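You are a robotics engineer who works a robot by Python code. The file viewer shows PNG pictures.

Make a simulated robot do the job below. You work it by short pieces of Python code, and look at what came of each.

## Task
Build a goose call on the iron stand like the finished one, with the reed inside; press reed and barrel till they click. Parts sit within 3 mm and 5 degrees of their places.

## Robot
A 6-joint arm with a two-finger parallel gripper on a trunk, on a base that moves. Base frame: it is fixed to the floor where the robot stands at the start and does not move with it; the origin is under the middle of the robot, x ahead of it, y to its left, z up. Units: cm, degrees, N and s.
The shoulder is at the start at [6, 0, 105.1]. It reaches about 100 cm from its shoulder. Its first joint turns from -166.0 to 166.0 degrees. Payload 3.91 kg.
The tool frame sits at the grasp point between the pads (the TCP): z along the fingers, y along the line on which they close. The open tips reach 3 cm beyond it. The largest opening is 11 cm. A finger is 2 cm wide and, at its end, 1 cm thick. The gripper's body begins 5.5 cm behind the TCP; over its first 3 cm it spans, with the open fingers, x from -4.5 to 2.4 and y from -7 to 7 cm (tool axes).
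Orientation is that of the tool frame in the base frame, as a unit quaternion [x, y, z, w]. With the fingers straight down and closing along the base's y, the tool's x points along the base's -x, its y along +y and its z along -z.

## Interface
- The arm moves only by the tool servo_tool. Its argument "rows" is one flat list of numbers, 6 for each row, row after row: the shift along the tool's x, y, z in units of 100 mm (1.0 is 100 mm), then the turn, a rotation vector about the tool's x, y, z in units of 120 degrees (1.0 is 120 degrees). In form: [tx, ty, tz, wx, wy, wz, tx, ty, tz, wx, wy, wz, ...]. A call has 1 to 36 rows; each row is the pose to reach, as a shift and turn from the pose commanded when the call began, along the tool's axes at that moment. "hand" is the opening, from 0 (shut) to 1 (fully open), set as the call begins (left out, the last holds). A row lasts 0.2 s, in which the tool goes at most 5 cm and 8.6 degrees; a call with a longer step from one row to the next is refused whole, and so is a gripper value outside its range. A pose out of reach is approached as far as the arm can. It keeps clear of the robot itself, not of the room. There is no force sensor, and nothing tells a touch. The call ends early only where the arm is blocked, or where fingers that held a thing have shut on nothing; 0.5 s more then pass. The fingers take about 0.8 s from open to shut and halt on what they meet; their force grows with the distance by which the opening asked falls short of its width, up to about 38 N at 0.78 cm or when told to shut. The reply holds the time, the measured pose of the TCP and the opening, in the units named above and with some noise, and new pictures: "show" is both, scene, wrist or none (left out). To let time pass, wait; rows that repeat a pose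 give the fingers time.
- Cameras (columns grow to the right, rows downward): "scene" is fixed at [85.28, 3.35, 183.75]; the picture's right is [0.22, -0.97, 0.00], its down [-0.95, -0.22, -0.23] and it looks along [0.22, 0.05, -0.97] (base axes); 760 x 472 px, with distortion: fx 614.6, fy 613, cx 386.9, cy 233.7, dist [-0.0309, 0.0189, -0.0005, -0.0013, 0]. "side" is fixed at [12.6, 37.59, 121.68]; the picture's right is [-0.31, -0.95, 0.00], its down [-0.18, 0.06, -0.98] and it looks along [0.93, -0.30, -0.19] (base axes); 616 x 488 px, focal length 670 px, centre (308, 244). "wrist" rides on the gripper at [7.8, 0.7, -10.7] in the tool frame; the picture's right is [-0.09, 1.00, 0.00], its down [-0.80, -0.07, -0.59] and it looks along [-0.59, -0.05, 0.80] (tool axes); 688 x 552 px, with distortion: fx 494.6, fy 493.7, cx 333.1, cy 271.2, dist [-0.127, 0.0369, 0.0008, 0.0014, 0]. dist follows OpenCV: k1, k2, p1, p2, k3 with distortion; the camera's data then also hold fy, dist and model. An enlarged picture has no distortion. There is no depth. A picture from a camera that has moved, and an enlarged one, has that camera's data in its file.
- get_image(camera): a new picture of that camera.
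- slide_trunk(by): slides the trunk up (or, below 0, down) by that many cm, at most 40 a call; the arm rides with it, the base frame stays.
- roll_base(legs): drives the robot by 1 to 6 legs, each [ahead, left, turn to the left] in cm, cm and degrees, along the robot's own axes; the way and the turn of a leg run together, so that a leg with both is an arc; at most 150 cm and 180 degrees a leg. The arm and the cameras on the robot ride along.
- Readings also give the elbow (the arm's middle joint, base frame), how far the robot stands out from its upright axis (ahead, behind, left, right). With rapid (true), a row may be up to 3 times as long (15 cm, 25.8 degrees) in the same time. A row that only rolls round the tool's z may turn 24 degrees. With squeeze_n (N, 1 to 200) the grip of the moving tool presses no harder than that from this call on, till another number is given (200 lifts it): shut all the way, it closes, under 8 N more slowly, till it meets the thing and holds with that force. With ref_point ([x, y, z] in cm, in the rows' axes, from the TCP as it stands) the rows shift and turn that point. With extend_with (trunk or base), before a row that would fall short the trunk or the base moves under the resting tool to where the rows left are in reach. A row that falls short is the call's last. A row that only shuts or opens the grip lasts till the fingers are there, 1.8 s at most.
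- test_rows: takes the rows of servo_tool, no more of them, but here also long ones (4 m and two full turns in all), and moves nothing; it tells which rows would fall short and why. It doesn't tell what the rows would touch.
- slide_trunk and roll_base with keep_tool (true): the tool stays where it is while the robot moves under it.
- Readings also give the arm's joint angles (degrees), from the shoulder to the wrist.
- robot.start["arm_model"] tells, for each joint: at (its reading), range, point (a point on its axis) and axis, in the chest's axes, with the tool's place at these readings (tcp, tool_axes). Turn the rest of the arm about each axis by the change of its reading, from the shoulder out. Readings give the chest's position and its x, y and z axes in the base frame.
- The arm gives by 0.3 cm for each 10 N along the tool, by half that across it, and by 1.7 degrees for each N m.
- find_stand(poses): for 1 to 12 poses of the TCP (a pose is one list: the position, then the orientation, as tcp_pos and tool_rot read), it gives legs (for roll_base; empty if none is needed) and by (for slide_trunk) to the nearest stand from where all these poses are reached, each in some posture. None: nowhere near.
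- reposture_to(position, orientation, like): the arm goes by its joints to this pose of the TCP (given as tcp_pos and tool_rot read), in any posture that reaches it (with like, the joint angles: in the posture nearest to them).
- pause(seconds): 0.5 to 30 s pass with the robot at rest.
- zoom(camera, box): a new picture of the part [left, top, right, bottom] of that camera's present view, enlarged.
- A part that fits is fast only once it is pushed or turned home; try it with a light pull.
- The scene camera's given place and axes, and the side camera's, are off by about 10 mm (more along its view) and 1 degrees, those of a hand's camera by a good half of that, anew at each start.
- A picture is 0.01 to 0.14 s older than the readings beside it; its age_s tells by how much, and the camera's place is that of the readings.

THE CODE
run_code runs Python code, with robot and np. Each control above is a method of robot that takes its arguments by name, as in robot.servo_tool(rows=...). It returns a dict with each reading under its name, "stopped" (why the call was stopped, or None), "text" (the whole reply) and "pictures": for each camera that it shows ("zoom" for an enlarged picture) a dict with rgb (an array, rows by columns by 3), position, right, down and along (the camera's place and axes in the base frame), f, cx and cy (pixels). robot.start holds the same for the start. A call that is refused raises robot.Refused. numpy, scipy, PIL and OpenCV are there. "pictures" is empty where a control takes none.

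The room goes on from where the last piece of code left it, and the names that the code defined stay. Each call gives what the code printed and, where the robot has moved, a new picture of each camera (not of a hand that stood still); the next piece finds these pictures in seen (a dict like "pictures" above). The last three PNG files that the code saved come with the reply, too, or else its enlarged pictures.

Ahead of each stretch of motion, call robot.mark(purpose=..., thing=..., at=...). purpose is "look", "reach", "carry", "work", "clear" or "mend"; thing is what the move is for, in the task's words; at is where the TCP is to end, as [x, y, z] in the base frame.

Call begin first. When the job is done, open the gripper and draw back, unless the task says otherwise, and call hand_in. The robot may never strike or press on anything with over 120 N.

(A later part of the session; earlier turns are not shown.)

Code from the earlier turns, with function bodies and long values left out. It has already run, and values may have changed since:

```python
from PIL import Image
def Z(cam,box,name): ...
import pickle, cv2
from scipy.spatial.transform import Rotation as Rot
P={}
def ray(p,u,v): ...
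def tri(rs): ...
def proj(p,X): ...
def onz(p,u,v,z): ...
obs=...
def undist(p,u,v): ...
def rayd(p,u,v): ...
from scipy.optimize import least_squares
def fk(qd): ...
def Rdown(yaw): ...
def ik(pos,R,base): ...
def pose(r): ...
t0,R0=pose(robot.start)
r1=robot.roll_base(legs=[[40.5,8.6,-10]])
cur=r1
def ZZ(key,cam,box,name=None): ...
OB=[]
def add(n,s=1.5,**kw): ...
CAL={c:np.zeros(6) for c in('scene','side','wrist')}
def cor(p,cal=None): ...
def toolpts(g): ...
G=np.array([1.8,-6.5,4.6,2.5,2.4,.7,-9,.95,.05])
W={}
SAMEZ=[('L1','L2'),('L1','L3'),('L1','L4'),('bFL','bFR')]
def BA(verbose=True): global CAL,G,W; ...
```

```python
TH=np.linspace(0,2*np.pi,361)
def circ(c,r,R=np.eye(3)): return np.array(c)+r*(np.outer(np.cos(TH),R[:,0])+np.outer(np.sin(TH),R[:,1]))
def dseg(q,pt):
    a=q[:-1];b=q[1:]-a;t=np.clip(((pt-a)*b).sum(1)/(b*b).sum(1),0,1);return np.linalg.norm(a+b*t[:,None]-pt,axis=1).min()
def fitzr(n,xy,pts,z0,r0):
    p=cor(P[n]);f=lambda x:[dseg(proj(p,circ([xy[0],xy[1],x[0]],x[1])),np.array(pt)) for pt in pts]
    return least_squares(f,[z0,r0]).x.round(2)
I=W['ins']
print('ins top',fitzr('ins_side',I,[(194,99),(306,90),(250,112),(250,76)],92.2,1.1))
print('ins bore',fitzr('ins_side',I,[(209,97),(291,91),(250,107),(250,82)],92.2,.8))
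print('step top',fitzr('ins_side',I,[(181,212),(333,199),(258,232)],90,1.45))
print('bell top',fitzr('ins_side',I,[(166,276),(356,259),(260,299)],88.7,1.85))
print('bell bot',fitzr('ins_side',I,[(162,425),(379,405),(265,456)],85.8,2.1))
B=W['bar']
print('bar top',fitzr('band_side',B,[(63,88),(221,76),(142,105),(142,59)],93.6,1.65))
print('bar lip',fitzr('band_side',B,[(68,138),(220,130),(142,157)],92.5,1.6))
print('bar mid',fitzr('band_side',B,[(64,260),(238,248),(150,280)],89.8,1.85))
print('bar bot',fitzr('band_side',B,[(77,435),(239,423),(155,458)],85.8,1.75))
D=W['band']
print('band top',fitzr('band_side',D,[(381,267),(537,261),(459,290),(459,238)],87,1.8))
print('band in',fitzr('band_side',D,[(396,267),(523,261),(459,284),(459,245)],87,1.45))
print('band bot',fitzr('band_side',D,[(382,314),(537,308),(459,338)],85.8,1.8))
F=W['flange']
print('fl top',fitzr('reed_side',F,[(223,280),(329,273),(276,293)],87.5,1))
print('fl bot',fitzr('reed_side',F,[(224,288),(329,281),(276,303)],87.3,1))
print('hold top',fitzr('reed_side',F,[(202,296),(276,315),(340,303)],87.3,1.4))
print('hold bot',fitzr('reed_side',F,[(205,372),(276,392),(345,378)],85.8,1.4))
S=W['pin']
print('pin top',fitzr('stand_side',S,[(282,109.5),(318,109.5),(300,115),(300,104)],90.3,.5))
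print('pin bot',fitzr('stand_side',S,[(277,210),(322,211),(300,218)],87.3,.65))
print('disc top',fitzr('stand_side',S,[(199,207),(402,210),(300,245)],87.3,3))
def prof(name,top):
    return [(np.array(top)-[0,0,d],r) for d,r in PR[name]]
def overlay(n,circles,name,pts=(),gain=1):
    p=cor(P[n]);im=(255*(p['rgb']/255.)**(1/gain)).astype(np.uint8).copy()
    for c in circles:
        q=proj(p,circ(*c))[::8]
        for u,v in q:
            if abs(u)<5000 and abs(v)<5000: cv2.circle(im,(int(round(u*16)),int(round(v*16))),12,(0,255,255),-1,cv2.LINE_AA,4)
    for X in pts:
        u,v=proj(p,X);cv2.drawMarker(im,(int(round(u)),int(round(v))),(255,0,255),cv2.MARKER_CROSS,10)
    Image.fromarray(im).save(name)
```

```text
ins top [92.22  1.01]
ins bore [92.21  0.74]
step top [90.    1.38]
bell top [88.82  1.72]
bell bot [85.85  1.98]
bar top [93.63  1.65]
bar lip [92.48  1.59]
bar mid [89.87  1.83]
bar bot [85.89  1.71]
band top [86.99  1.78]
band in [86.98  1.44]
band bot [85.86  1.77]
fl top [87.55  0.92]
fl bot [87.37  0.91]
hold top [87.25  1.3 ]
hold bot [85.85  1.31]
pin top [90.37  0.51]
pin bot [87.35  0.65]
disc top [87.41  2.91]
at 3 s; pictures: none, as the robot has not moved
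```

```python
from scipy.interpolate import BSpline
PR=dict(ins=[(0,1.0),(0,.74),(2.2,1.38),(3.4,1.72),(6.38,1.99)],bar=[(0,1.65),(0,1.07),(1.15,1.6),(3.77,1.83),(7.77,1.72)],band=[(0,1.79),(0,1.44),(1.15,1.79)],pin=[(0,.51),(3,.65),(3,2.92)],flange=[(0,.92),(.2,.92)])
def path(pts):
    pts=np.array(pts,float);k=min(2,len(pts)-1);n=len(pts)
    kn=np.r_[[0]*k,np.linspace(0,1,n-k+1),[1]*k];c=BSpline(kn,pts,k)(np.linspace(0,1,400))
    s=np.r_[0,np.cumsum(np.linalg.norm(np.diff(c,axis=0),axis=1))];return c,s
def mkrows(pts,R1=None,v=16,nmin=2,turn=(0,1)):
    t,R=pose(cur);c,s=path([t]+list(pts));L=s[-1]
    w=np.zeros(3) if R1 is None else Rot.from_matrix(R.T@R1).as_rotvec()
    n=int(max(nmin,np.ceil(1.5*L/(v*.2)),np.ceil(1.5*np.degrees(np.linalg.norm(w))/7.5/(turn[1]-turn[0]))));n=min(n,36)
    sm=lambda a:(lambda b:3*b*b-2*b**3)(np.clip(a,0,1))
    rows=[]
    for i in range(1,n+1):
        e=sm(i/n);X=np.array([np.interp(e*L,s,c[:,j]) for j in range(3)])
        rows+=list(R.T@(X-t)/10)+list(np.degrees(w)*sm((i/n-turn[0])/(turn[1]-turn[0]))/120)
    return [float(x) for x in rows]
LOG=[]
def rep(r):
    global cur
    cur=r;LOG.append(r);t,R=pose(r)
    print('t',r['time'],'tcp',t,'z-axis',R[:,2],'yaw',round(np.degrees(np.arctan2(-R[1,0],-R[0,0])),2),'open',r['opening'],'stopped',r['stopped'])
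    return r
def go(pts,R1=None,v=16,nmin=2,turn=(0,1),**kw):
    return rep(robot.servo_tool(rows=mkrows(pts,R1,v,nmin,turn),**kw))
tg=[107.0,35.64,101.5]
robot.mark(purpose='reach',thing='black insert of the goose call',at=[107.0,35.64,93.3])
r=go([[107.0,35.64,109],tg],Rdown(-50),v=20,turn=(0,.85),hand=4.0/11)
print(r['text'])
ZZ('w2full','wrist',[0,0,688,552],'a.png')
ZZ('w2','wrist',[220,30,560,300],'b.png')
ZZ('g2_side','side',[55,175,195,305],'c.png');
```

```text
t 5.5 tcp [107.11  35.58 101.74] z-axis [-0.001 -0.002 -1.   ] yaw -49.8 open 4.04 stopped None
time: 5.5
tcp_pos: [107.11, 35.58, 101.74]
tool_rot: [0.421, 0.907, -0.001, 0.0]
opening: 4.04
joint angles: [-43.5, 56.1, 0.0, 43.4, 0.0, 80.5, 83.0]
elbow: [74.32, 21.67, 133.39]
joints allow a turn about the tool's z of: [90.0, -250.0]
trunk travel left (down, up): [-46.6, 7.4]
robot x, y, heading: [41.33, 5.24, -10.4]
stands out: [65.1, 28.0, 51.7, 28.0]
chest position: [41.12, 5.12, 105.04]
chest axes: [[0.9841, -0.1776, -0.0014], [0.1776, 0.9841, -0.0016], [0.0016, 0.0014, 1.0]]
at 5 s; pictures: scene, wrist, side, a.png, b.png, c.png
```

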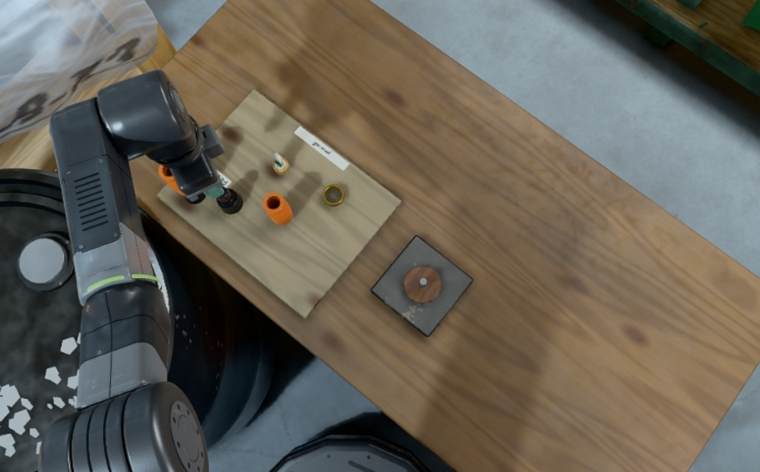

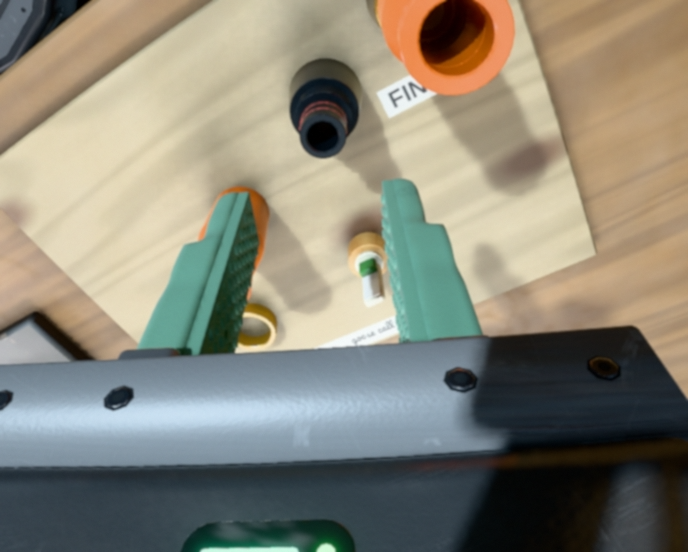

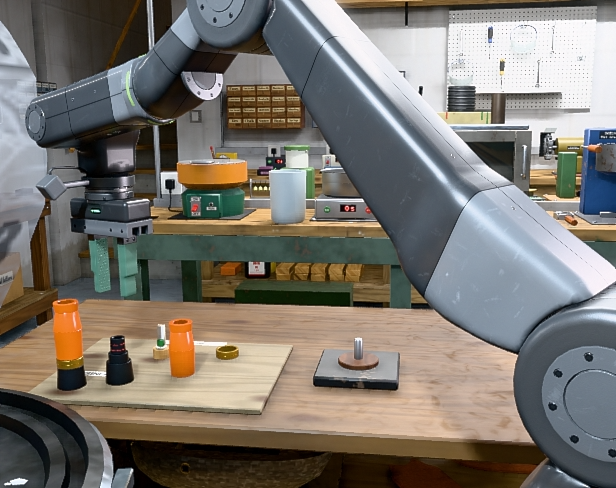

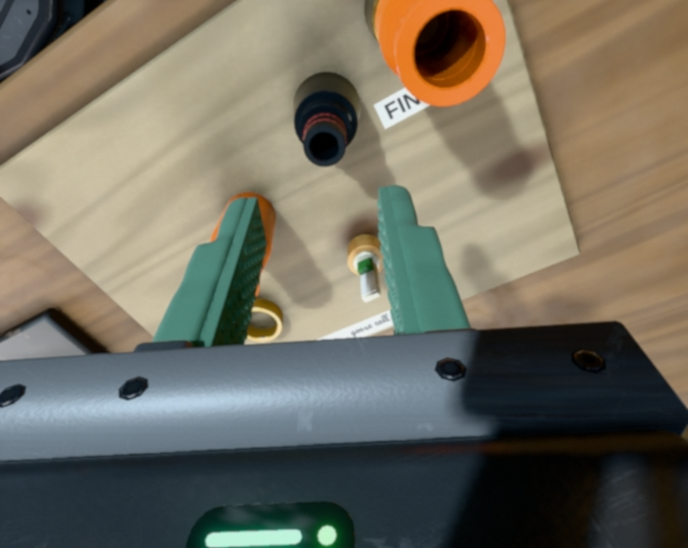

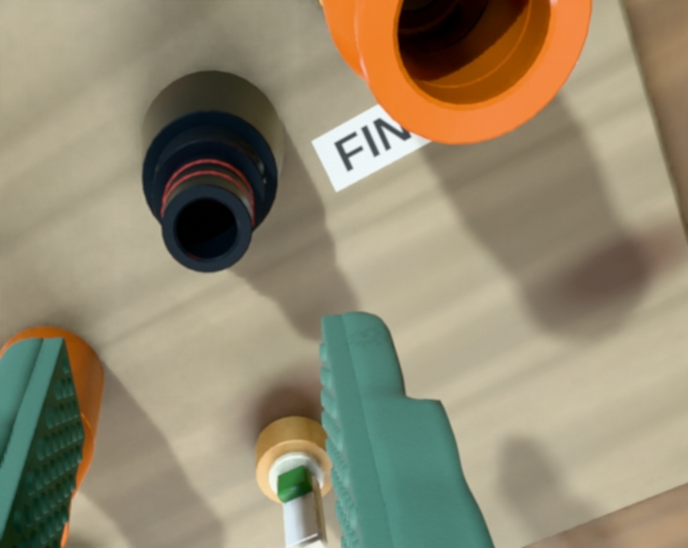

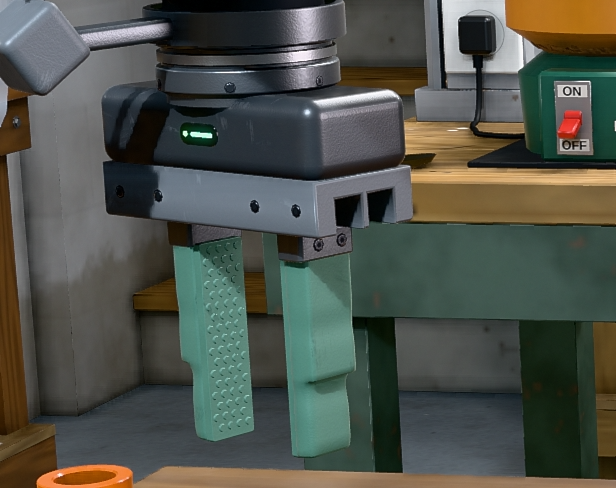

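```python
for k,p in P.items(): p['open']=10.99; p['pid']=0
for k in('g1_side','g1_scene','w1','lab_scene','w1full','lab_side'): P[k]['pid']=1
for k in('w2full','w2','g2_side'): P[k]['pid']=2;P[k]['open']=4.04
def ZZ(key,cam,box,name=None):
    r=robot.zoom(camera=cam,box=[float(x) for x in box]); p=dict(r['pictures']['zoom']);p['cam']=cam;p['tool']=pose(cur);p['open']=cur['opening'];p['pid']=len(LOG)+1;P[key]=p
    if name: Image.fromarray(p['rgb']).save(name)
    return p
for n in('w0','w1full','w2full'):
    p=P[n];t,R=p['tool'];print(R.T@(p['position']-t),R.T@p['right'],R.T@p['along'])
def edgepts(n,c,r,R=np.eye(3),arc=(0,360),w=6,N=72,thr=2.5):
    from scipy.ndimage import map_coordinates,gaussian_filter
    p=cor(P[n]);im=gaussian_filter(p['rgb'].astype(float),(1,1,0));out=[]
    for a in np.radians(np.linspace(arc[0],arc[1],N,endpoint=False)):
        X=lambda a:np.array(c)+r*(np.cos(a)*R[:,0]+np.sin(a)*R[:,1])
        q=proj(p,X(a));tg=proj(p,X(a+.01))-q;nn=np.array([tg[1],-tg[0]])/np.linalg.norm(tg)
        s=np.arange(-w,w+.01,.25);pp=q+np.outer(s,nn)
        if pp.min()<1 or pp[:,0].max()>im.shape[1]-2 or pp[:,1].max()>im.shape[0]-2: continue
        v=np.stack([map_coordinates(im[...,j],[pp[:,1],pp[:,0]],order=1) for j in range(3)],1)
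        g=gaussian_filter(np.linalg.norm(np.gradient(v,.25,axis=0),axis=1),2.5);i=g.argmax()
        if 0<i<len(s)-1 and g[i]>thr: out.append(pp[i])
    return np.array(out)
def fitcirc(n,c,r,arc=(0,360),w=6,fixr=False):
    # horizontal circle at the height c[2]; returns centre, radius, centre pixel
    c=np.array(c,float);p=cor(P[n])
    for ww in(w,max(3,w/2),2.5):
        e=edgepts(n,c,r,arc=arc,w=ww)
        def f(x):
            X=np.array([onz(p,u,v,c[2]) for u,v in e]);return (np.linalg.norm(X[:,:2]-x[:2],axis=1)-(r if fixr else x[2]))/.01
        s=least_squares(f,[c[0],c[1],r],loss='cauchy');c[:2]=s.x[:2];r=r if fixr else s.x[2]
    return c,round(r,3),proj(p,c),len(e),round(float(np.median(np.abs(s.fun)))*.01,4)
print(fitcirc('w2',W['ins'],1.0,w=8));print(fitcirc('ins_scene',W['ins'],1.0))
print(fitcirc('w2full',W['fin'],1.65,w=8));print(fitcirc('fin_scene',W['fin'],1.65))
print(fitcirc('bar_scene',W['bar'],1.65));print(fitcirc('band_scene',W['band'],1.79));print(fitcirc('stand_scene',W['pin'],.51));print(fitcirc('reed_scene',W['flange'],.92))
overlay('w2',prof('ins',W['ins'])+prof('flange',W['flange'])+prof('bar',W['fin'])[:2],'a.png',gain=1.5)
ZZ('w2b','wrist',[225,200,420,356],'b.png')
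ZZ('w2fin','wrist',[400,0,530,104],'c.png');
```

```text
[  7.905   0.832 -10.651] [-0.086  0.996 -0.001] [-0.591 -0.05   0.805]
[  7.848   0.612 -10.812] [-0.088  0.996  0.   ] [-0.59  -0.052  0.806]
[  7.699   0.59  -10.558] [-0.087  0.996  0.   ] [-0.591 -0.052  0.805]
(array([107.058,  35.619,  92.233]), np.float64(1.002), array([206.518, 229.167]), 68, 0.0018)
(array([107.003,  35.65 ,  92.233]), np.float64(1.016), array([294.538, 160.278]), 70, 0.0024)
(array([107.363,  42.012,  97.857]), np.float64(1.641), array([448.787,  49.86 ]), 46, 0.0052)
(array([107.332,  42.113,  97.857]), np.float64(1.641), array([258.003, 132.473]), 69, 0.003)
(array([106.827,  26.836,  93.616]), np.float64(1.645), array([316.37 , 184.856]), 65, 0.0023)
(array([111.93 ,  19.316,  86.974]), np.float64(1.777), array([362.502, 230.306]), 68, 0.0028)
(array([100.568,   1.892,  90.37 ]), np.float64(0.512), array([386.588, 227.716]), 72, 0.003)
(array([114.886,  29.04 ,  87.558]), np.float64(0.908), array([382.786, 254.435]), 54, 0.0066)
at 5 s; pictures: a.png, b.png, c.png
```

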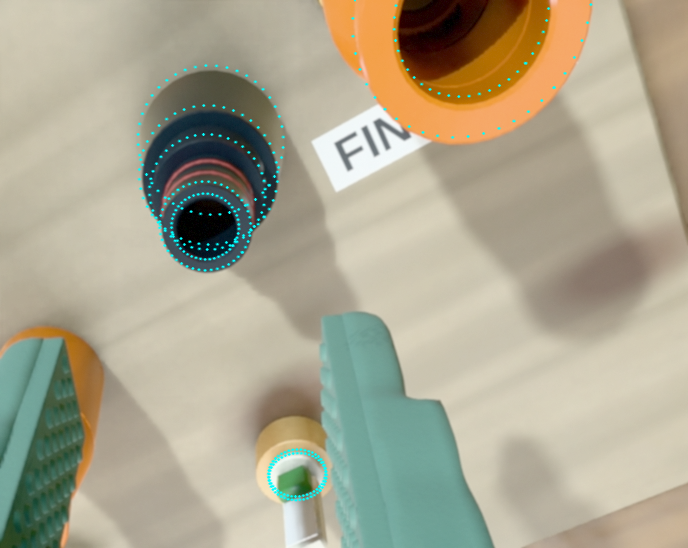

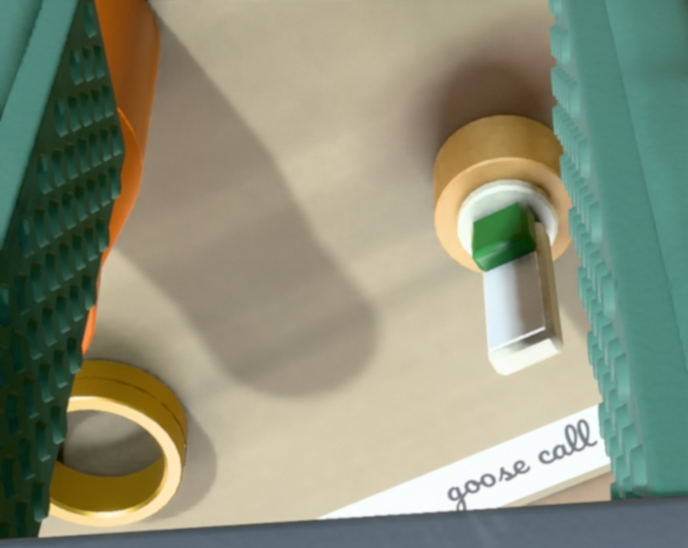

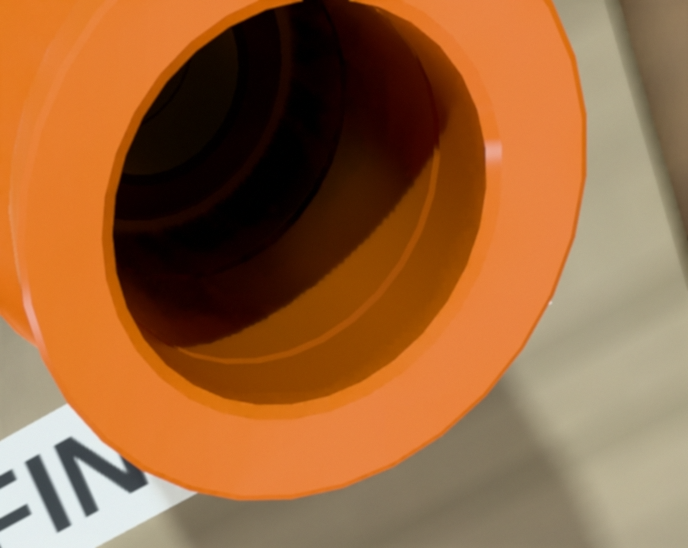

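```python
CT=np.array([7.83,.685,-10.68]);al=-CT/np.linalg.norm(CT);ri=np.array([-CT[1],CT[0],0]);ri/=np.linalg.norm(ri);MN=np.array([ri,np.cross(al,ri),al]).T
def campose(p):
    M=np.array([p['right'],p['down'],p['along']]).T;R=Rot.from_matrix(M@MN.T).as_matrix();return np.array(p['position'])-R@CT,R
PS={0:campose(P['w0']),1:campose(P['w1full']),2:campose(P['w2full'])}
for p in P.values(): p['tool']=PS[p['pid']]
print(PS[2][0]-PS[1][0], np.array(tg)-r1['tcp_pos'])
def pose(r):
    if 'fine' not in r: r['fine']=campose(robot.get_image(camera='wrist')['pictures']['wrist'])
    return r['fine']
print(pose(cur))
def setob(n,k,uv,s):
    global OB
    OB[:]=[o for o in OB if (o[0],o[1])!=(n,k)]+[(n,k,float(uv[0]),float(uv[1]),s)]
for n,k,r_ in [('w2','ins',1.0),('ins_scene','ins',1.0),('w2full','fin',1.65),('fin_scene','fin',1.65),('bar_scene','bar',1.65),('stand_scene','pin',.51)]:
    setob(n,k,fitcirc(n,W[k],r_,w=8)[2],1.0)
setob('w2b','flange',(507,226),2.5);setob('band_scene','band',(363,231),1.5)
add('g2_side',s1=(120,191),s2=(159,196),s3=(255,206.5),s4=(296.5,211),led=(185,133))
add('w2full',1,bFL=(579,253),L2=(388,311))
add('w2',1.5,F1=(311.5,141.5),F2=(336,191.5));add('ins_scene',1.5,F2=(395,63.5))
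BA()
t,R=pose(cur)
print('insert in tool',R.T@(W['ins']-t), R.T@(fitcirc('w2',W['ins'],1.0)[0]-t))
overlay('w2',prof('ins',W['ins'])+prof('flange',W['flange'])+prof('bar',W['fin'])[:2],'a.png',gain=1.5,pts=[t+R@[G[7],s*(2.0+G[8]),3] for s in(1,-1)])
overlay('g2_side',[],'b.png',pts=[t+R@[q*G[7],s*(2.0+G[8]),3] for s in(1,-1) for q in(1,-1)])
overlay('w2b',prof('band',W['band'])+prof('flange',W['flange']),'c.png')
```

```text
[ -8.872  12.238 -15.831] [ -9.03  12.39 -15.83]
(array([107.126,  35.408, 101.626]), array([[-0.646,  0.764, -0.001],
       [ 0.764,  0.646, -0.003],
       [-0.002, -0.002, -1.   ]]))
scene [ 0.14  -0.429 -0.222 -0.097 -0.472  0.168] [0.102 0.187 0.158 0.125 0.073 0.115]
side [-0.111 -0.591  0.168  0.308 -0.154  0.368] [0.058 0.047 0.143 0.032 0.033 0.065]
wrist [ 0.559  0.295 -0.343  0.697 -0.411  0.128] [0.022 0.039 0.056 0.113 0.105 0.1  ]
[ 2.369 -6.435  4.579  2.515  2.498  0.658 -8.824  0.934  0.101]
F1 [104.329  41.138 107.17 ] [ 694285.712  563940.736 3086678.071]
F2 [110.521  36.564  85.93 ] [0.046 0.045 0.109]
L1 [122.691  27.849  86.059] [0.087 0.062 0.118]
L2 [121.254  28.512  86.069] [0.085 0.066 0.122]
L3 [116.484  18.666  86.059] [0.082 0.055 0.12 ]
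L4 [117.918  17.959  86.05 ] [0.085 0.053 0.115]
bFL [127.686  37.502  85.786] [0.085 0.068 0.081]
bFR [113.507   8.031  85.787] [0.092 0.065 0.078]
band [111.8    19.173  87.083] [0.07  0.048 0.068]
bar [106.733  26.751  93.685] [0.044 0.039 0.057]
disc [100.388   1.771  87.371] [0.139 0.101 0.144]
fin [107.27   42.038  97.927] [0.035 0.039 0.068]
flange [114.81   28.929  87.651] [0.052 0.041 0.053]
ins [106.933  35.582  92.275] [0.031 0.036 0.051]
pin [100.414   1.784  90.446] [0.091 0.066 0.081]
reedtop [115.07   28.794  90.987] [0.085 0.059 0.089]
rms 3.693888188126495 [('w1full', 'tLm', array([0.1, 2.4])), ('w2full', 'L2', array([ 41., -16.]))]
insert in tool [ 0.275 -0.014  9.35 ] [ 0.277 -0.006  9.35 ]
at 5 s; pictures: a.png, b.png, c.png
```

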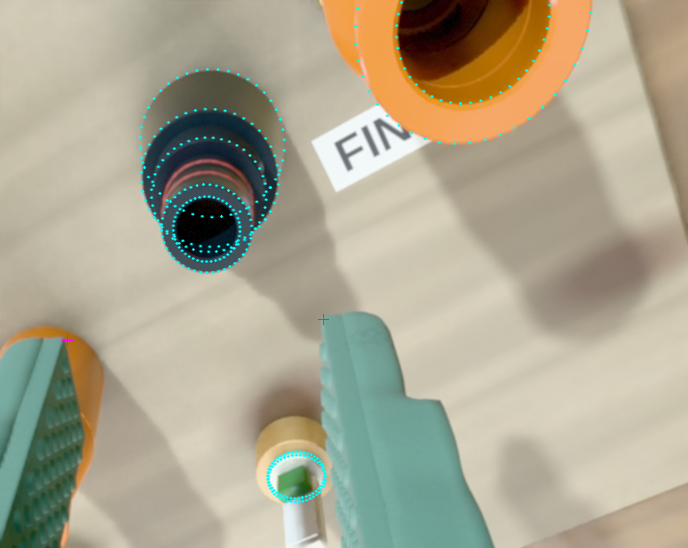

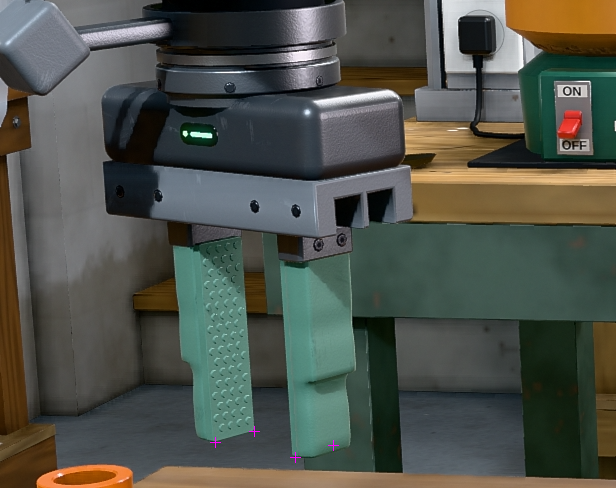

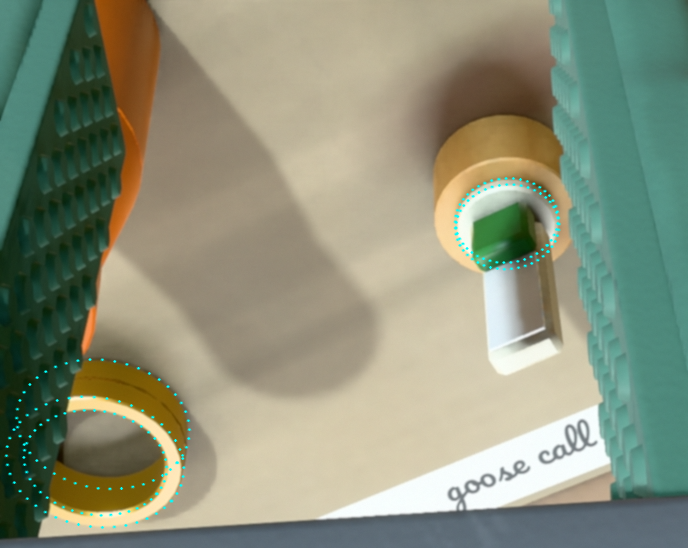

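```python
OB[:]=[o for o in OB if (o[0],o[1]) not in(('w2full','L2'),('w2','F1'))]
SAMEZ.append(('L1','F2'))
BA()
t,R=pose(cur)
print('insert in tool',R.T@(W['ins']-t), R.T@(fitcirc('w2',W['ins'],1.0)[0]-t))
```

```text
scene [ 0.142 -0.317 -0.262 -0.017 -0.461  0.141] [0.1   0.177 0.155 0.119 0.072 0.115]
side [-0.101 -0.589  0.144  0.306 -0.159  0.376] [0.058 0.047 0.141 0.032 0.033 0.064]
wrist [ 0.554  0.276 -0.354  0.617 -0.379  0.14 ] [0.021 0.038 0.055 0.107 0.101 0.101]
[ 2.38  -6.438  4.582  2.516  2.509  0.656 -8.826  0.934  0.104]
F2 [110.539  36.559  85.953] [0.045 0.044 0.075]
L1 [122.773  27.878  85.954] [0.075 0.057 0.074]
L2 [121.342  28.571  85.954] [0.074 0.056 0.08 ]
L3 [116.551  18.672  85.955] [0.076 0.055 0.079]
L4 [117.989  17.96   85.954] [0.078 0.053 0.073]
bFL [127.739  37.519  85.774] [0.083 0.065 0.08 ]
bFR [113.55    8.024  85.773] [0.092 0.065 0.077]
band [111.838  19.171  87.061] [0.07  0.047 0.067]
bar [106.752  26.749  93.673] [0.044 0.039 0.057]
disc [100.423   1.753  87.346] [0.14  0.101 0.144]
fin [107.275  42.042  97.925] [0.034 0.038 0.067]
flange [114.842  28.931  87.642] [0.051 0.04  0.052]
ins [106.946  35.581  92.272] [0.031 0.035 0.049]
pin [100.444   1.765  90.424] [0.091 0.066 0.08 ]
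reedtop [115.1    28.799  90.974] [0.085 0.058 0.089]
rms 0.412136439290659 [('w1full', 'tLm', array([-0. ,  2.3]))]
insert in tool [ 0.265 -0.004  9.353] [0.265 0.002 9.353]
at 5 s; pictures: none, as the robot has not moved
```

```python
I=W['ins'].copy()
go([[I[0],I[1],93.3]],Rdown(-50),v=12)
ZZ('w3','wrist',[190,110,470,350],'a.png')
t,R=pose(cur);fc=fitcirc('w3',I,1.0,w=10);print(fc,R.T@(fc[0]-t))
ZZ('g3_side','side',[55,228,205,358])
d=R.T@(fc[0]-t)
if abs(d[1])<.2 and abs(d[0])<.35:
    rep(robot.servo_tool(rows=[0.]*6,hand=0,squeeze_n=25))
    ZZ('w4','wrist',[190,110,470,350],'a.png')
    t,R=pose(cur);fc=fitcirc('w4',I,1.0,w=10);print(fc,R.T@(fc[0]-t))
    overlay('w4',prof('ins',fc[0]),'a.png',gain=1.5)
    ZZ('g4_side','side',[55,228,205,358],'b.png')
    ZZ('g4_side2','side',[68,310,170,392]);overlay('g4_side2',prof('ins',fc[0]),'c.png')
```

```text
t 7.9 tcp [106.82   35.601  93.464] z-axis [-0.001  0.003 -1.   ] yaw -50.31 open 4.04 stopped None
(array([106.977,  35.652,  92.272]), np.float64(1.015), array([328.875, 310.287]), 65, 0.0017) [-0.065  0.152  1.191]
t 9.3 tcp [106.633  35.595  93.429] z-axis [ 0.  0. -1.] yaw -50.23 open 1.96 stopped None
(array([106.854,  35.534,  92.272]), np.float64(0.938), array([328.245, 319.546]), 26, 0.0098) [-0.188  0.131  1.157]
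at 9 s; pictures: scene, wrist, side, a.png, b.png, c.png
```

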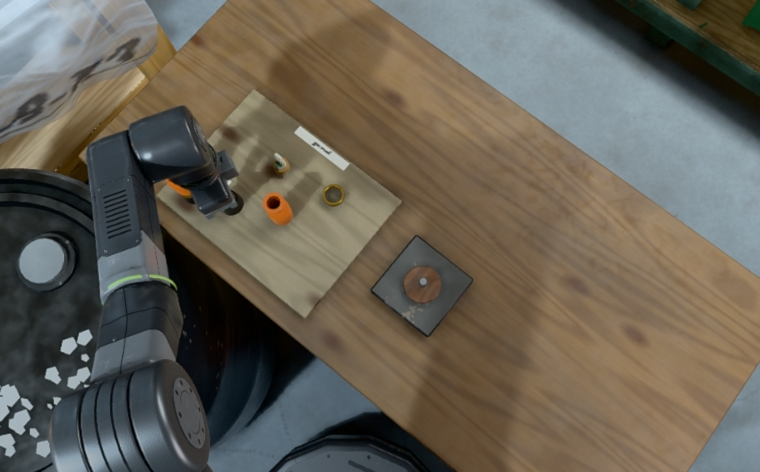

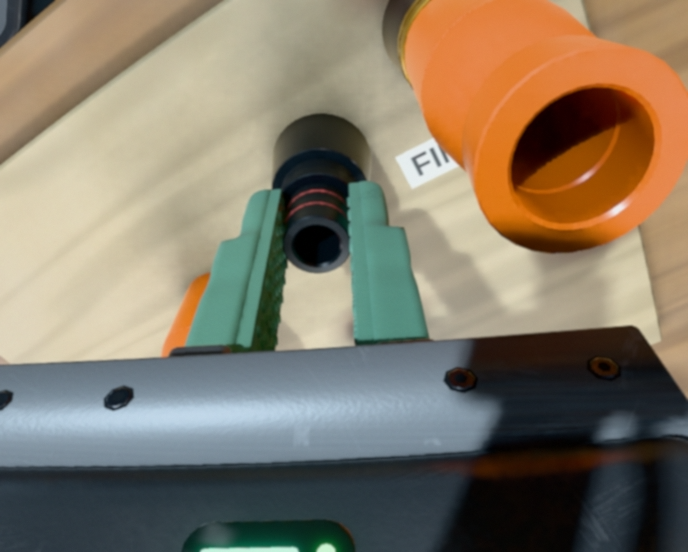

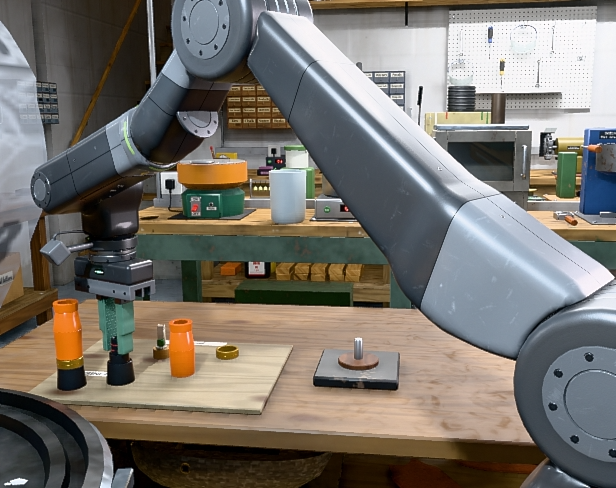

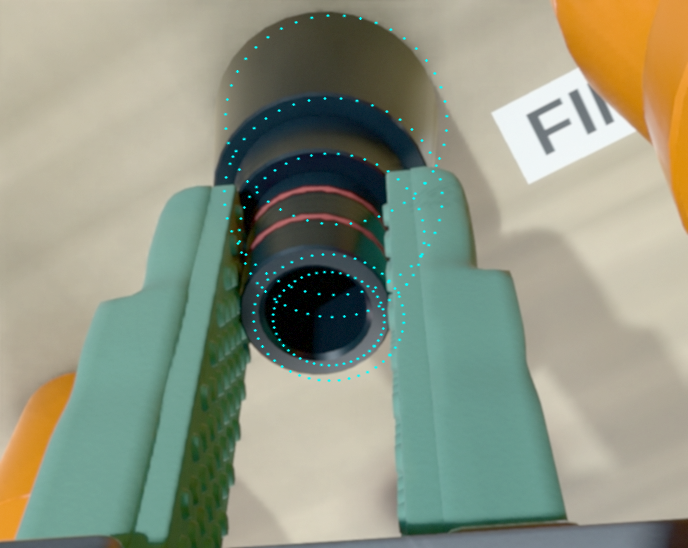

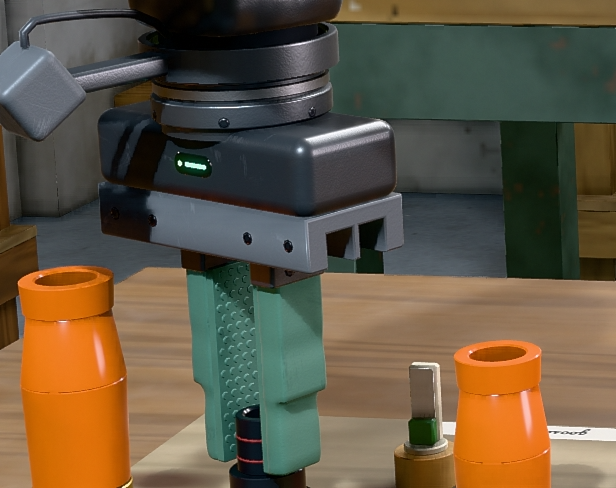

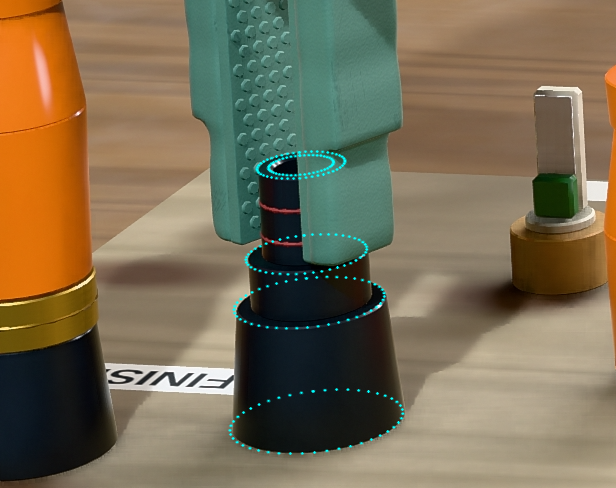

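```python
def T(t,R):
    M=np.eye(4);M[:3,:3]=R;M[:3,3]=t;return M
def raw(r): return np.array(r['tcp_pos'],float),Rot.from_quat(r['tool_rot']).as_matrix()
inv=np.linalg.inv
r1['fine']=PS[1];LOG[0]['fine']=PS[2]
r1['chain']=np.eye(4)
LOG[0]['chain']=inv(T(*raw(r1)))@T(tg,Rdown(-50))
LOG[1]['chain']=LOG[0]['chain']@inv(T(*PS[2]))@T([I[0],I[1],93.3],Rdown(-50))
LOG[2]['chain']=LOG[1]['chain']
def dT(x): return T(x[:3],Rot.from_rotvec(np.radians(x[3:])).as_matrix())
def diff(A,B): return np.r_[A[:3,3]-B[:3,3],np.degrees(Rot.from_matrix(A[:3,:3]@B[:3,:3].T).as_rotvec())]
def fitC0(show=8):
    global C0
    rs=[r for r in [r1]+LOG if not r.get('loaded')];B=T(*raw(r1))
    f=lambda x:np.concatenate([diff(T(*m),B@dT(x)@r['chain']) for r in rs for m in(raw(r),r['fine'])])
    s=least_squares(f,np.zeros(6));C0=B@dT(s.x)
    if show: print(s.fun.reshape(-1,12)[-show:])
fitC0()
print(C0@cur['chain'])
print([r['joint angles'] for r in LOG])
overlay('w3',[],'a.png',gain=1.5);overlay('g3_side',[],'b.png',gain=1.6);ZZ('w4full','wrist',[0,0,688,552],'c.png');
```

```text
[[ 0.01   0.128 -0.224  0.035 -0.106 -0.009 -0.022  0.047 -0.097  0.037 -0.067 -0.076]
 [ 0.151  0.079  0.007 -0.069 -0.057  0.193  0.167 -0.094 -0.107 -0.129 -0.071  0.205]
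 [-0.09   0.026  0.192  0.224  0.143 -0.106  0.05  -0.093  0.056  0.055  0.002 -0.106]
 [-0.13   0.006  0.152 -0.032  0.137 -0.106 -0.137 -0.099  0.021 -0.121 -0.074 -0.024]]
[[ -0.64    0.768  -0.001 106.77 ]
 [  0.768   0.64    0.002  35.694]
 [  0.003   0.     -1.     93.408]
 [  0.      0.      0.      1.   ]]
[[-43.5, 56.1, 0.0, 43.4, 0.0, 80.5, 83.0], [-43.6, 60.4, 0.0, 48.7, 0.3, 70.6, 83.5], [-43.7, 60.4, 0.0, 48.8, 0.2, 70.6, 83.6]]
at 9 s; pictures: a.png, b.png, c.png
```

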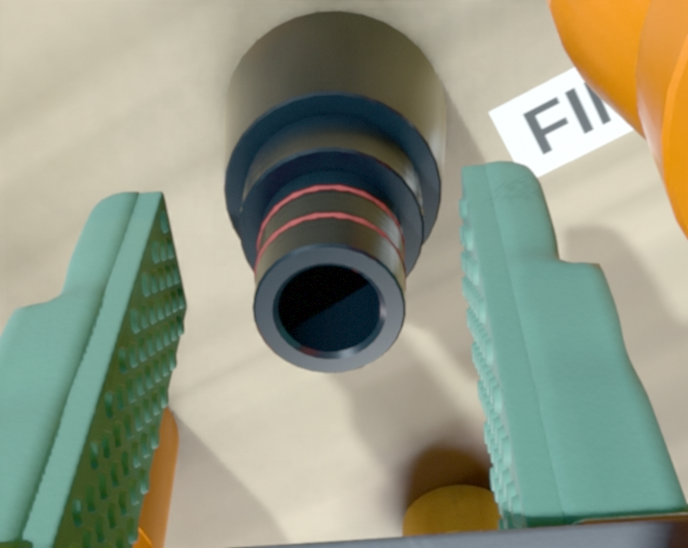

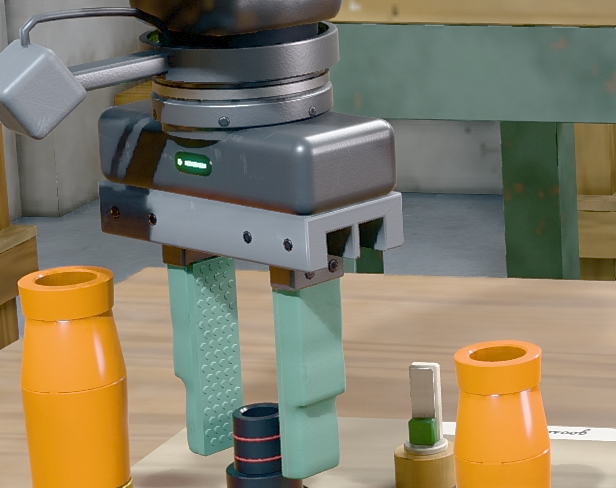

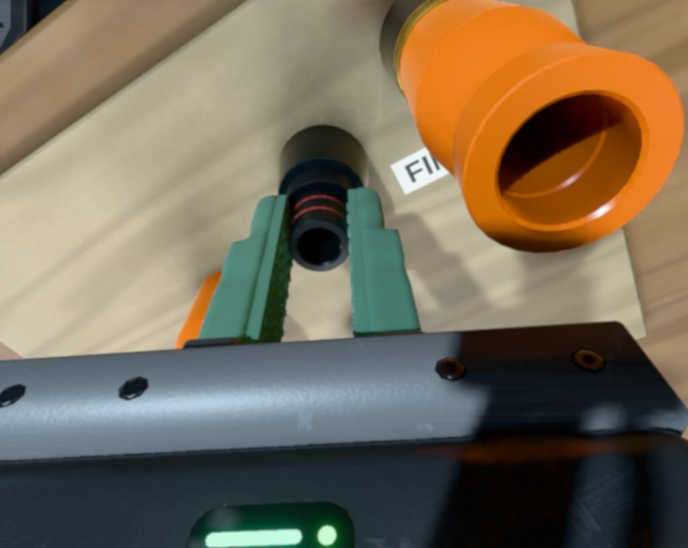

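```python
def pose(r):
    M=C0@r['chain'];return M[:3,3].copy(),M[:3,:3].copy()
PT={0:T((raw(robot.start)[0]+PS[0][0])/2,PS[0][1]),1:C0@r1['chain']}
for i,r in enumerate(LOG): PT[i+2]=C0@r['chain']
DP={}
def tpose(pid,dp=None):
    M=PT[pid]@dT((DP if dp is None else dp).get(pid,np.zeros(6)));return M[:3,3],M[:3,:3]
def cor(p,cal=None,dp=None):
    c=(cal or CAL)[p['cam']]
    if p['cam']=='wrist':
        t,R=tpose(p['pid'],dp);pos=t+R@CT;M=R@MN
    else: pos=np.array(p['position']);M=np.array([p['right'],p['down'],p['along']]).T
    q=dict(p);q['position']=pos+M@c[:3];q['right'],q['down'],q['along']=(M@Rot.from_rotvec(np.radians(c[3:])).as_matrix()).T
    return q
def BA(verbose=True,only=None):
    global G,W,CAL,DP
    tp=toolpts(G);names=sorted({o[1] for o in OB if o[1] not in tp})
    pids=sorted({P[o[0]]['pid'] for o in OB if o[1] in tp or P[o[0]]['cam']=='wrist'})
    x0=[CAL['scene'],CAL['side'],CAL['wrist'],G]
    for k in names: x0.append(W[k] if k in W else tri([ray(cor(P[o[0]]),o[2],o[3]) for o in OB if o[1]==k])[0])
    for i in pids: x0.append(DP.get(i,np.zeros(6)))
    x0=np.concatenate(x0);m=27+3*len(names)
    def un(x): return dict(scene=x[:6],side=x[6:12],wrist=x[12:18]),x[18:27],{k:x[27+3*i:30+3*i] for i,k in enumerate(names)},{k:x[m+6*i:m+6+6*i] for i,k in enumerate(pids)}
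    def f(x):
        cal,g,w,dp=un(x);tp=toolpts(g);res=[];C={n:cor(P[n],cal,dp) for n in {o[0] for o in OB}};TP={i:tpose(i,dp) for i in pids}
        for n,k,u,v,s in OB:
            X=TP[P[n]['pid']][0]+TP[P[n]['pid']][1]@tp[k] if k in tp else w[k]
            res+=list((proj(C[n],X)-[u,v])/s)
        res+=list(x[:6]/[1,1,1.5,1,1,1])+list(x[6:12]/[1,1,1.5,1,1,1])+list(x[12:18]/.6)+[(g[7]-.95)/.1,(g[8]-.05)/.07]
        res+=[(w[a][2]-w[b][2])/.02 for a,b in SAMEZ]
        for a,b in SAMEXY: res+=list((w[a][:2]-w[b][:2])/.01)
        for i in pids: res+=list(dp[i]/([.12]*3+[.12]*3 if i==0 else [.04]*3+[.1]*3))
        return np.array(res)
    s=least_squares(f,x0,loss='soft_l1',f_scale=1.5,max_nfev=30);CAL,G,W,DP=un(s.x)
    sd_=un(np.sqrt(np.diag(np.linalg.inv(s.jac.T@s.jac))))
    if verbose:
        for c in CAL: print(c,CAL[c],sd_[0][c])
        for k in W:
            if only is None or k in only: print(k,W[k],sd_[2][k])
        for k in list(DP)[-4:]: print('pose',k,DP[k])
        rr=s.fun[:2*len(OB)].reshape(-1,2)
        print('rms',np.sqrt((rr**2).mean()),[(o[0],o[1],(r*o[4]).round(1)) for o,r in zip(OB,rr) if np.abs(r).max()>1.5])
SAMEXY=[('pin','disc')]
setob('w3','ins',(328.9,310.3),1.0);add('w3',1.5,F1=(488.5,110.5),F2=(526,184));add('w2',1.5,F1=(311.5,141.5));SAMEZ.append(('F1','F2'))
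add('g3_side',s1=(115,212),s2=(153,219.5),s3=(247.5,237.5),s4=(288,245),led=(179.5,162))
BA(only=['ins','pin','disc','band','bar','flange','F1'])
def mv(rows,**kw):
    global cur
    ch=cur['chain'];r=robot.servo_tool(rows=rows,**kw);l=np.array(rows[-6:])
    r['chain']=ch@dT(np.r_[l[:3]*10,l[3:]*120]);r['fine']=campose(robot.get_image(camera='wrist')['pictures']['wrist'])
    cur=r;LOG.append(r);PT[len(LOG)+1]=C0@r['chain']
    e=(diff(T(*raw(r)),C0@r['chain'])+diff(T(*r['fine']),C0@r['chain']))/2
    print('t',r['time'],'cmd',pose(r)[0],'meas-cmd',e.round(2),'open',r['opening'],'stopped',r['stopped'])
    if r['stopped']: print(r['text'])
    return r
def go(pts,R1=None,v=16,nmin=2,turn=(0,1),**kw): return mv(mkrows(pts,R1,v,nmin,turn),**kw)
t,R=pose(cur);S=W['pin'].copy();R50=Rdown(-50)
tg=np.array([S[0],S[1],100.5])+R50[:,0]*(-2.6)
robot.mark(purpose='carry',thing='black insert onto the iron stand',at=[float(S[0]),float(S[1]),95.0])
go([[t[0],t[1],104],[104.5,19,105],[tg[0],tg[1],104],tg],R50,v=20)
ZZ('w5full','wrist',[0,0,688,552],'a.png')
ZZ('w5','wrist',[200,10,450,290],'b.png')
ZZ('g5_side','side',[290,190,450,390],'c.png');
```

```text
scene [ 0.478 -0.413 -0.624 -0.076 -0.657  0.086] [0.158 0.216 0.224 0.141 0.101 0.146]
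side [ 0.239 -0.488 -0.214  0.373 -0.333  0.5  ] [0.216 0.231 0.215 0.129 0.126 0.094]
wrist [ 0.536  0.329 -0.403  0.648 -0.214  0.153] [0.024 0.044 0.067 0.139 0.122 0.111]
F1 [109.068  37.412  85.973] [0.062 0.056 0.083]
band [111.836  19.225  87.061] [0.081 0.061 0.079]
bar [106.734  26.812  93.696] [0.057 0.049 0.064]
disc [100.435   1.723  87.279] [0.107 0.09  0.14 ]
flange [114.831  29.027  87.665] [0.07  0.053 0.069]
ins [106.914  35.696  92.291] [0.05  0.046 0.056]
pin [100.435   1.723  90.379] [0.106 0.089 0.094]
pose 0 [ 0.104 -0.026 -0.017  0.022  0.021  0.008]
pose 1 [ 0.01   0.026  0.003 -0.031  0.025  0.067]
pose 2 [-0.02   0.06   0.026 -0.029 -0.045 -0.039]
pose 3 [-0.007 -0.057 -0.026 -0.003  0.021  0.007]
rms 0.36261510588716633 []
t 13.2 cmd [102.106  -0.269 100.5  ] meas-cmd [-0.22 -0.05  0.09  0.06  0.18 -0.23] open 1.95 stopped None
at 13 s; pictures: scene, wrist, side, a.png, b.png, c.png
```

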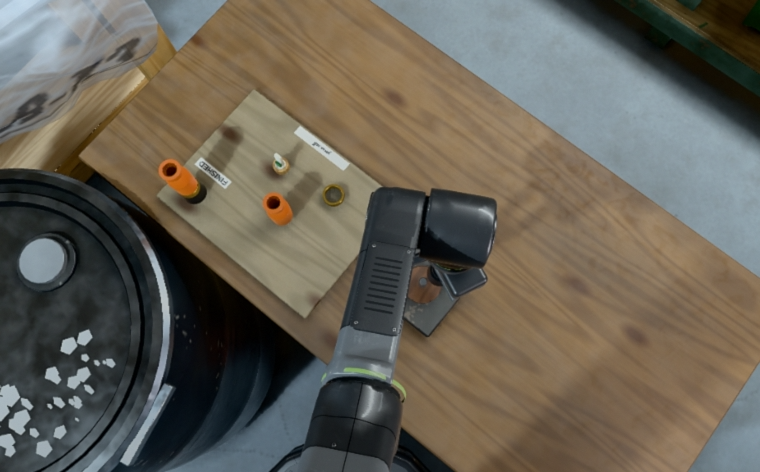

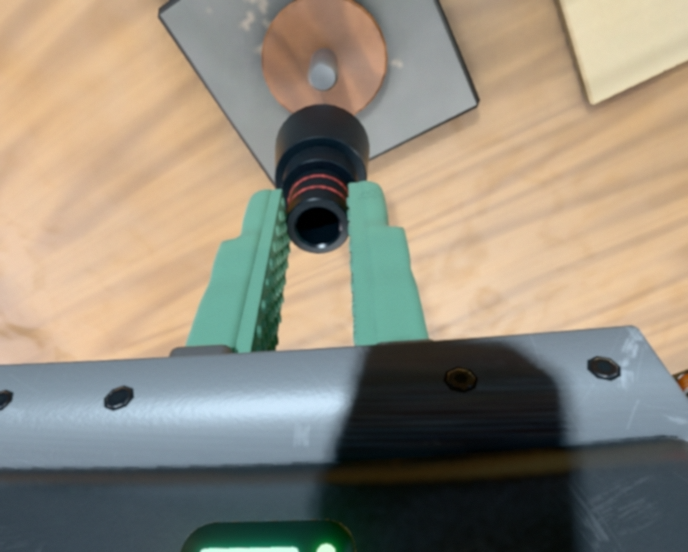

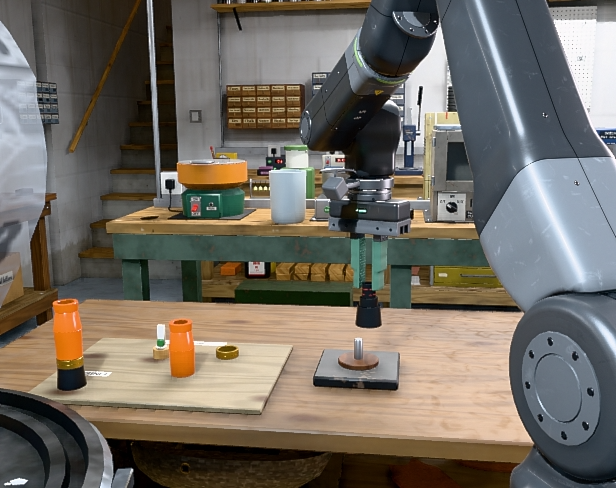

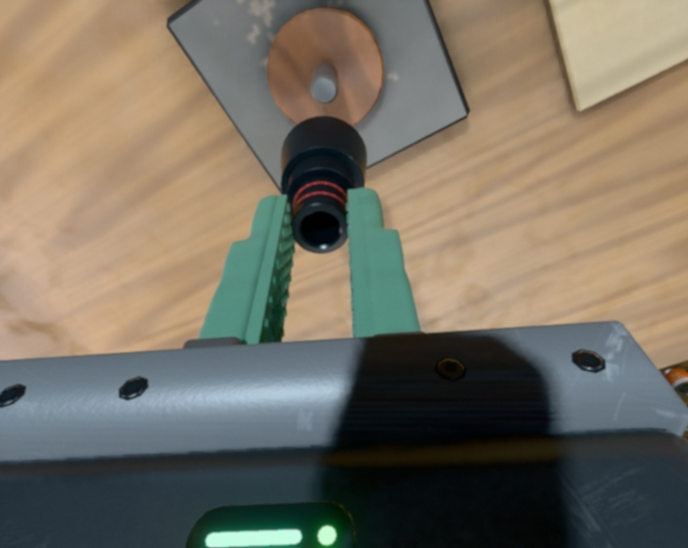

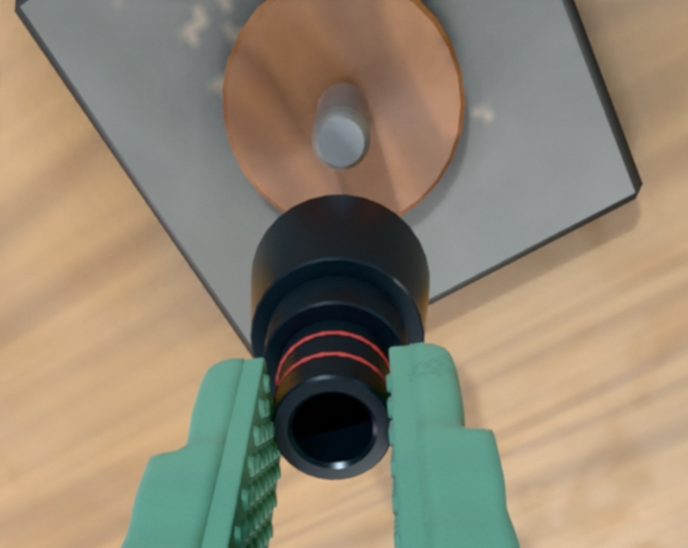

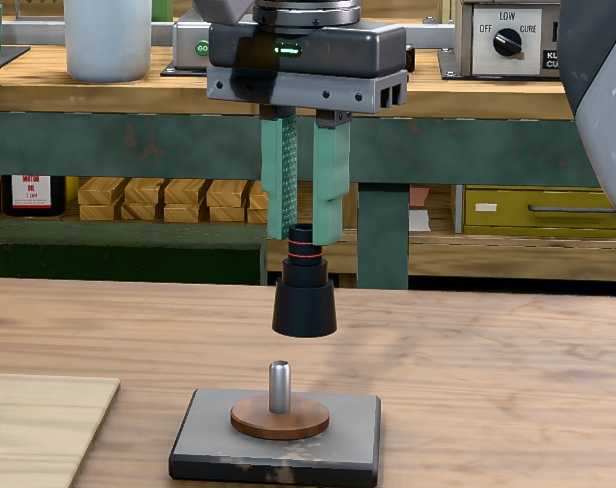

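```python
ZZ('w5b','wrist',[240,90,400,265],'a.png')
ZZ('g5_side2','side',[305,272,425,372],'b.png')
ZZ('g5_side3','side',[318,185,422,267],'c.png')
ZZ('w5pin','wrist',[250,0,400,120])
ZZ('g5_scene','scene',[385,245,485,310])
print(robot.get_image(camera='side')['text'])
```

```text
taken
at 13 s; pictures: a.png, b.png, c.png
```

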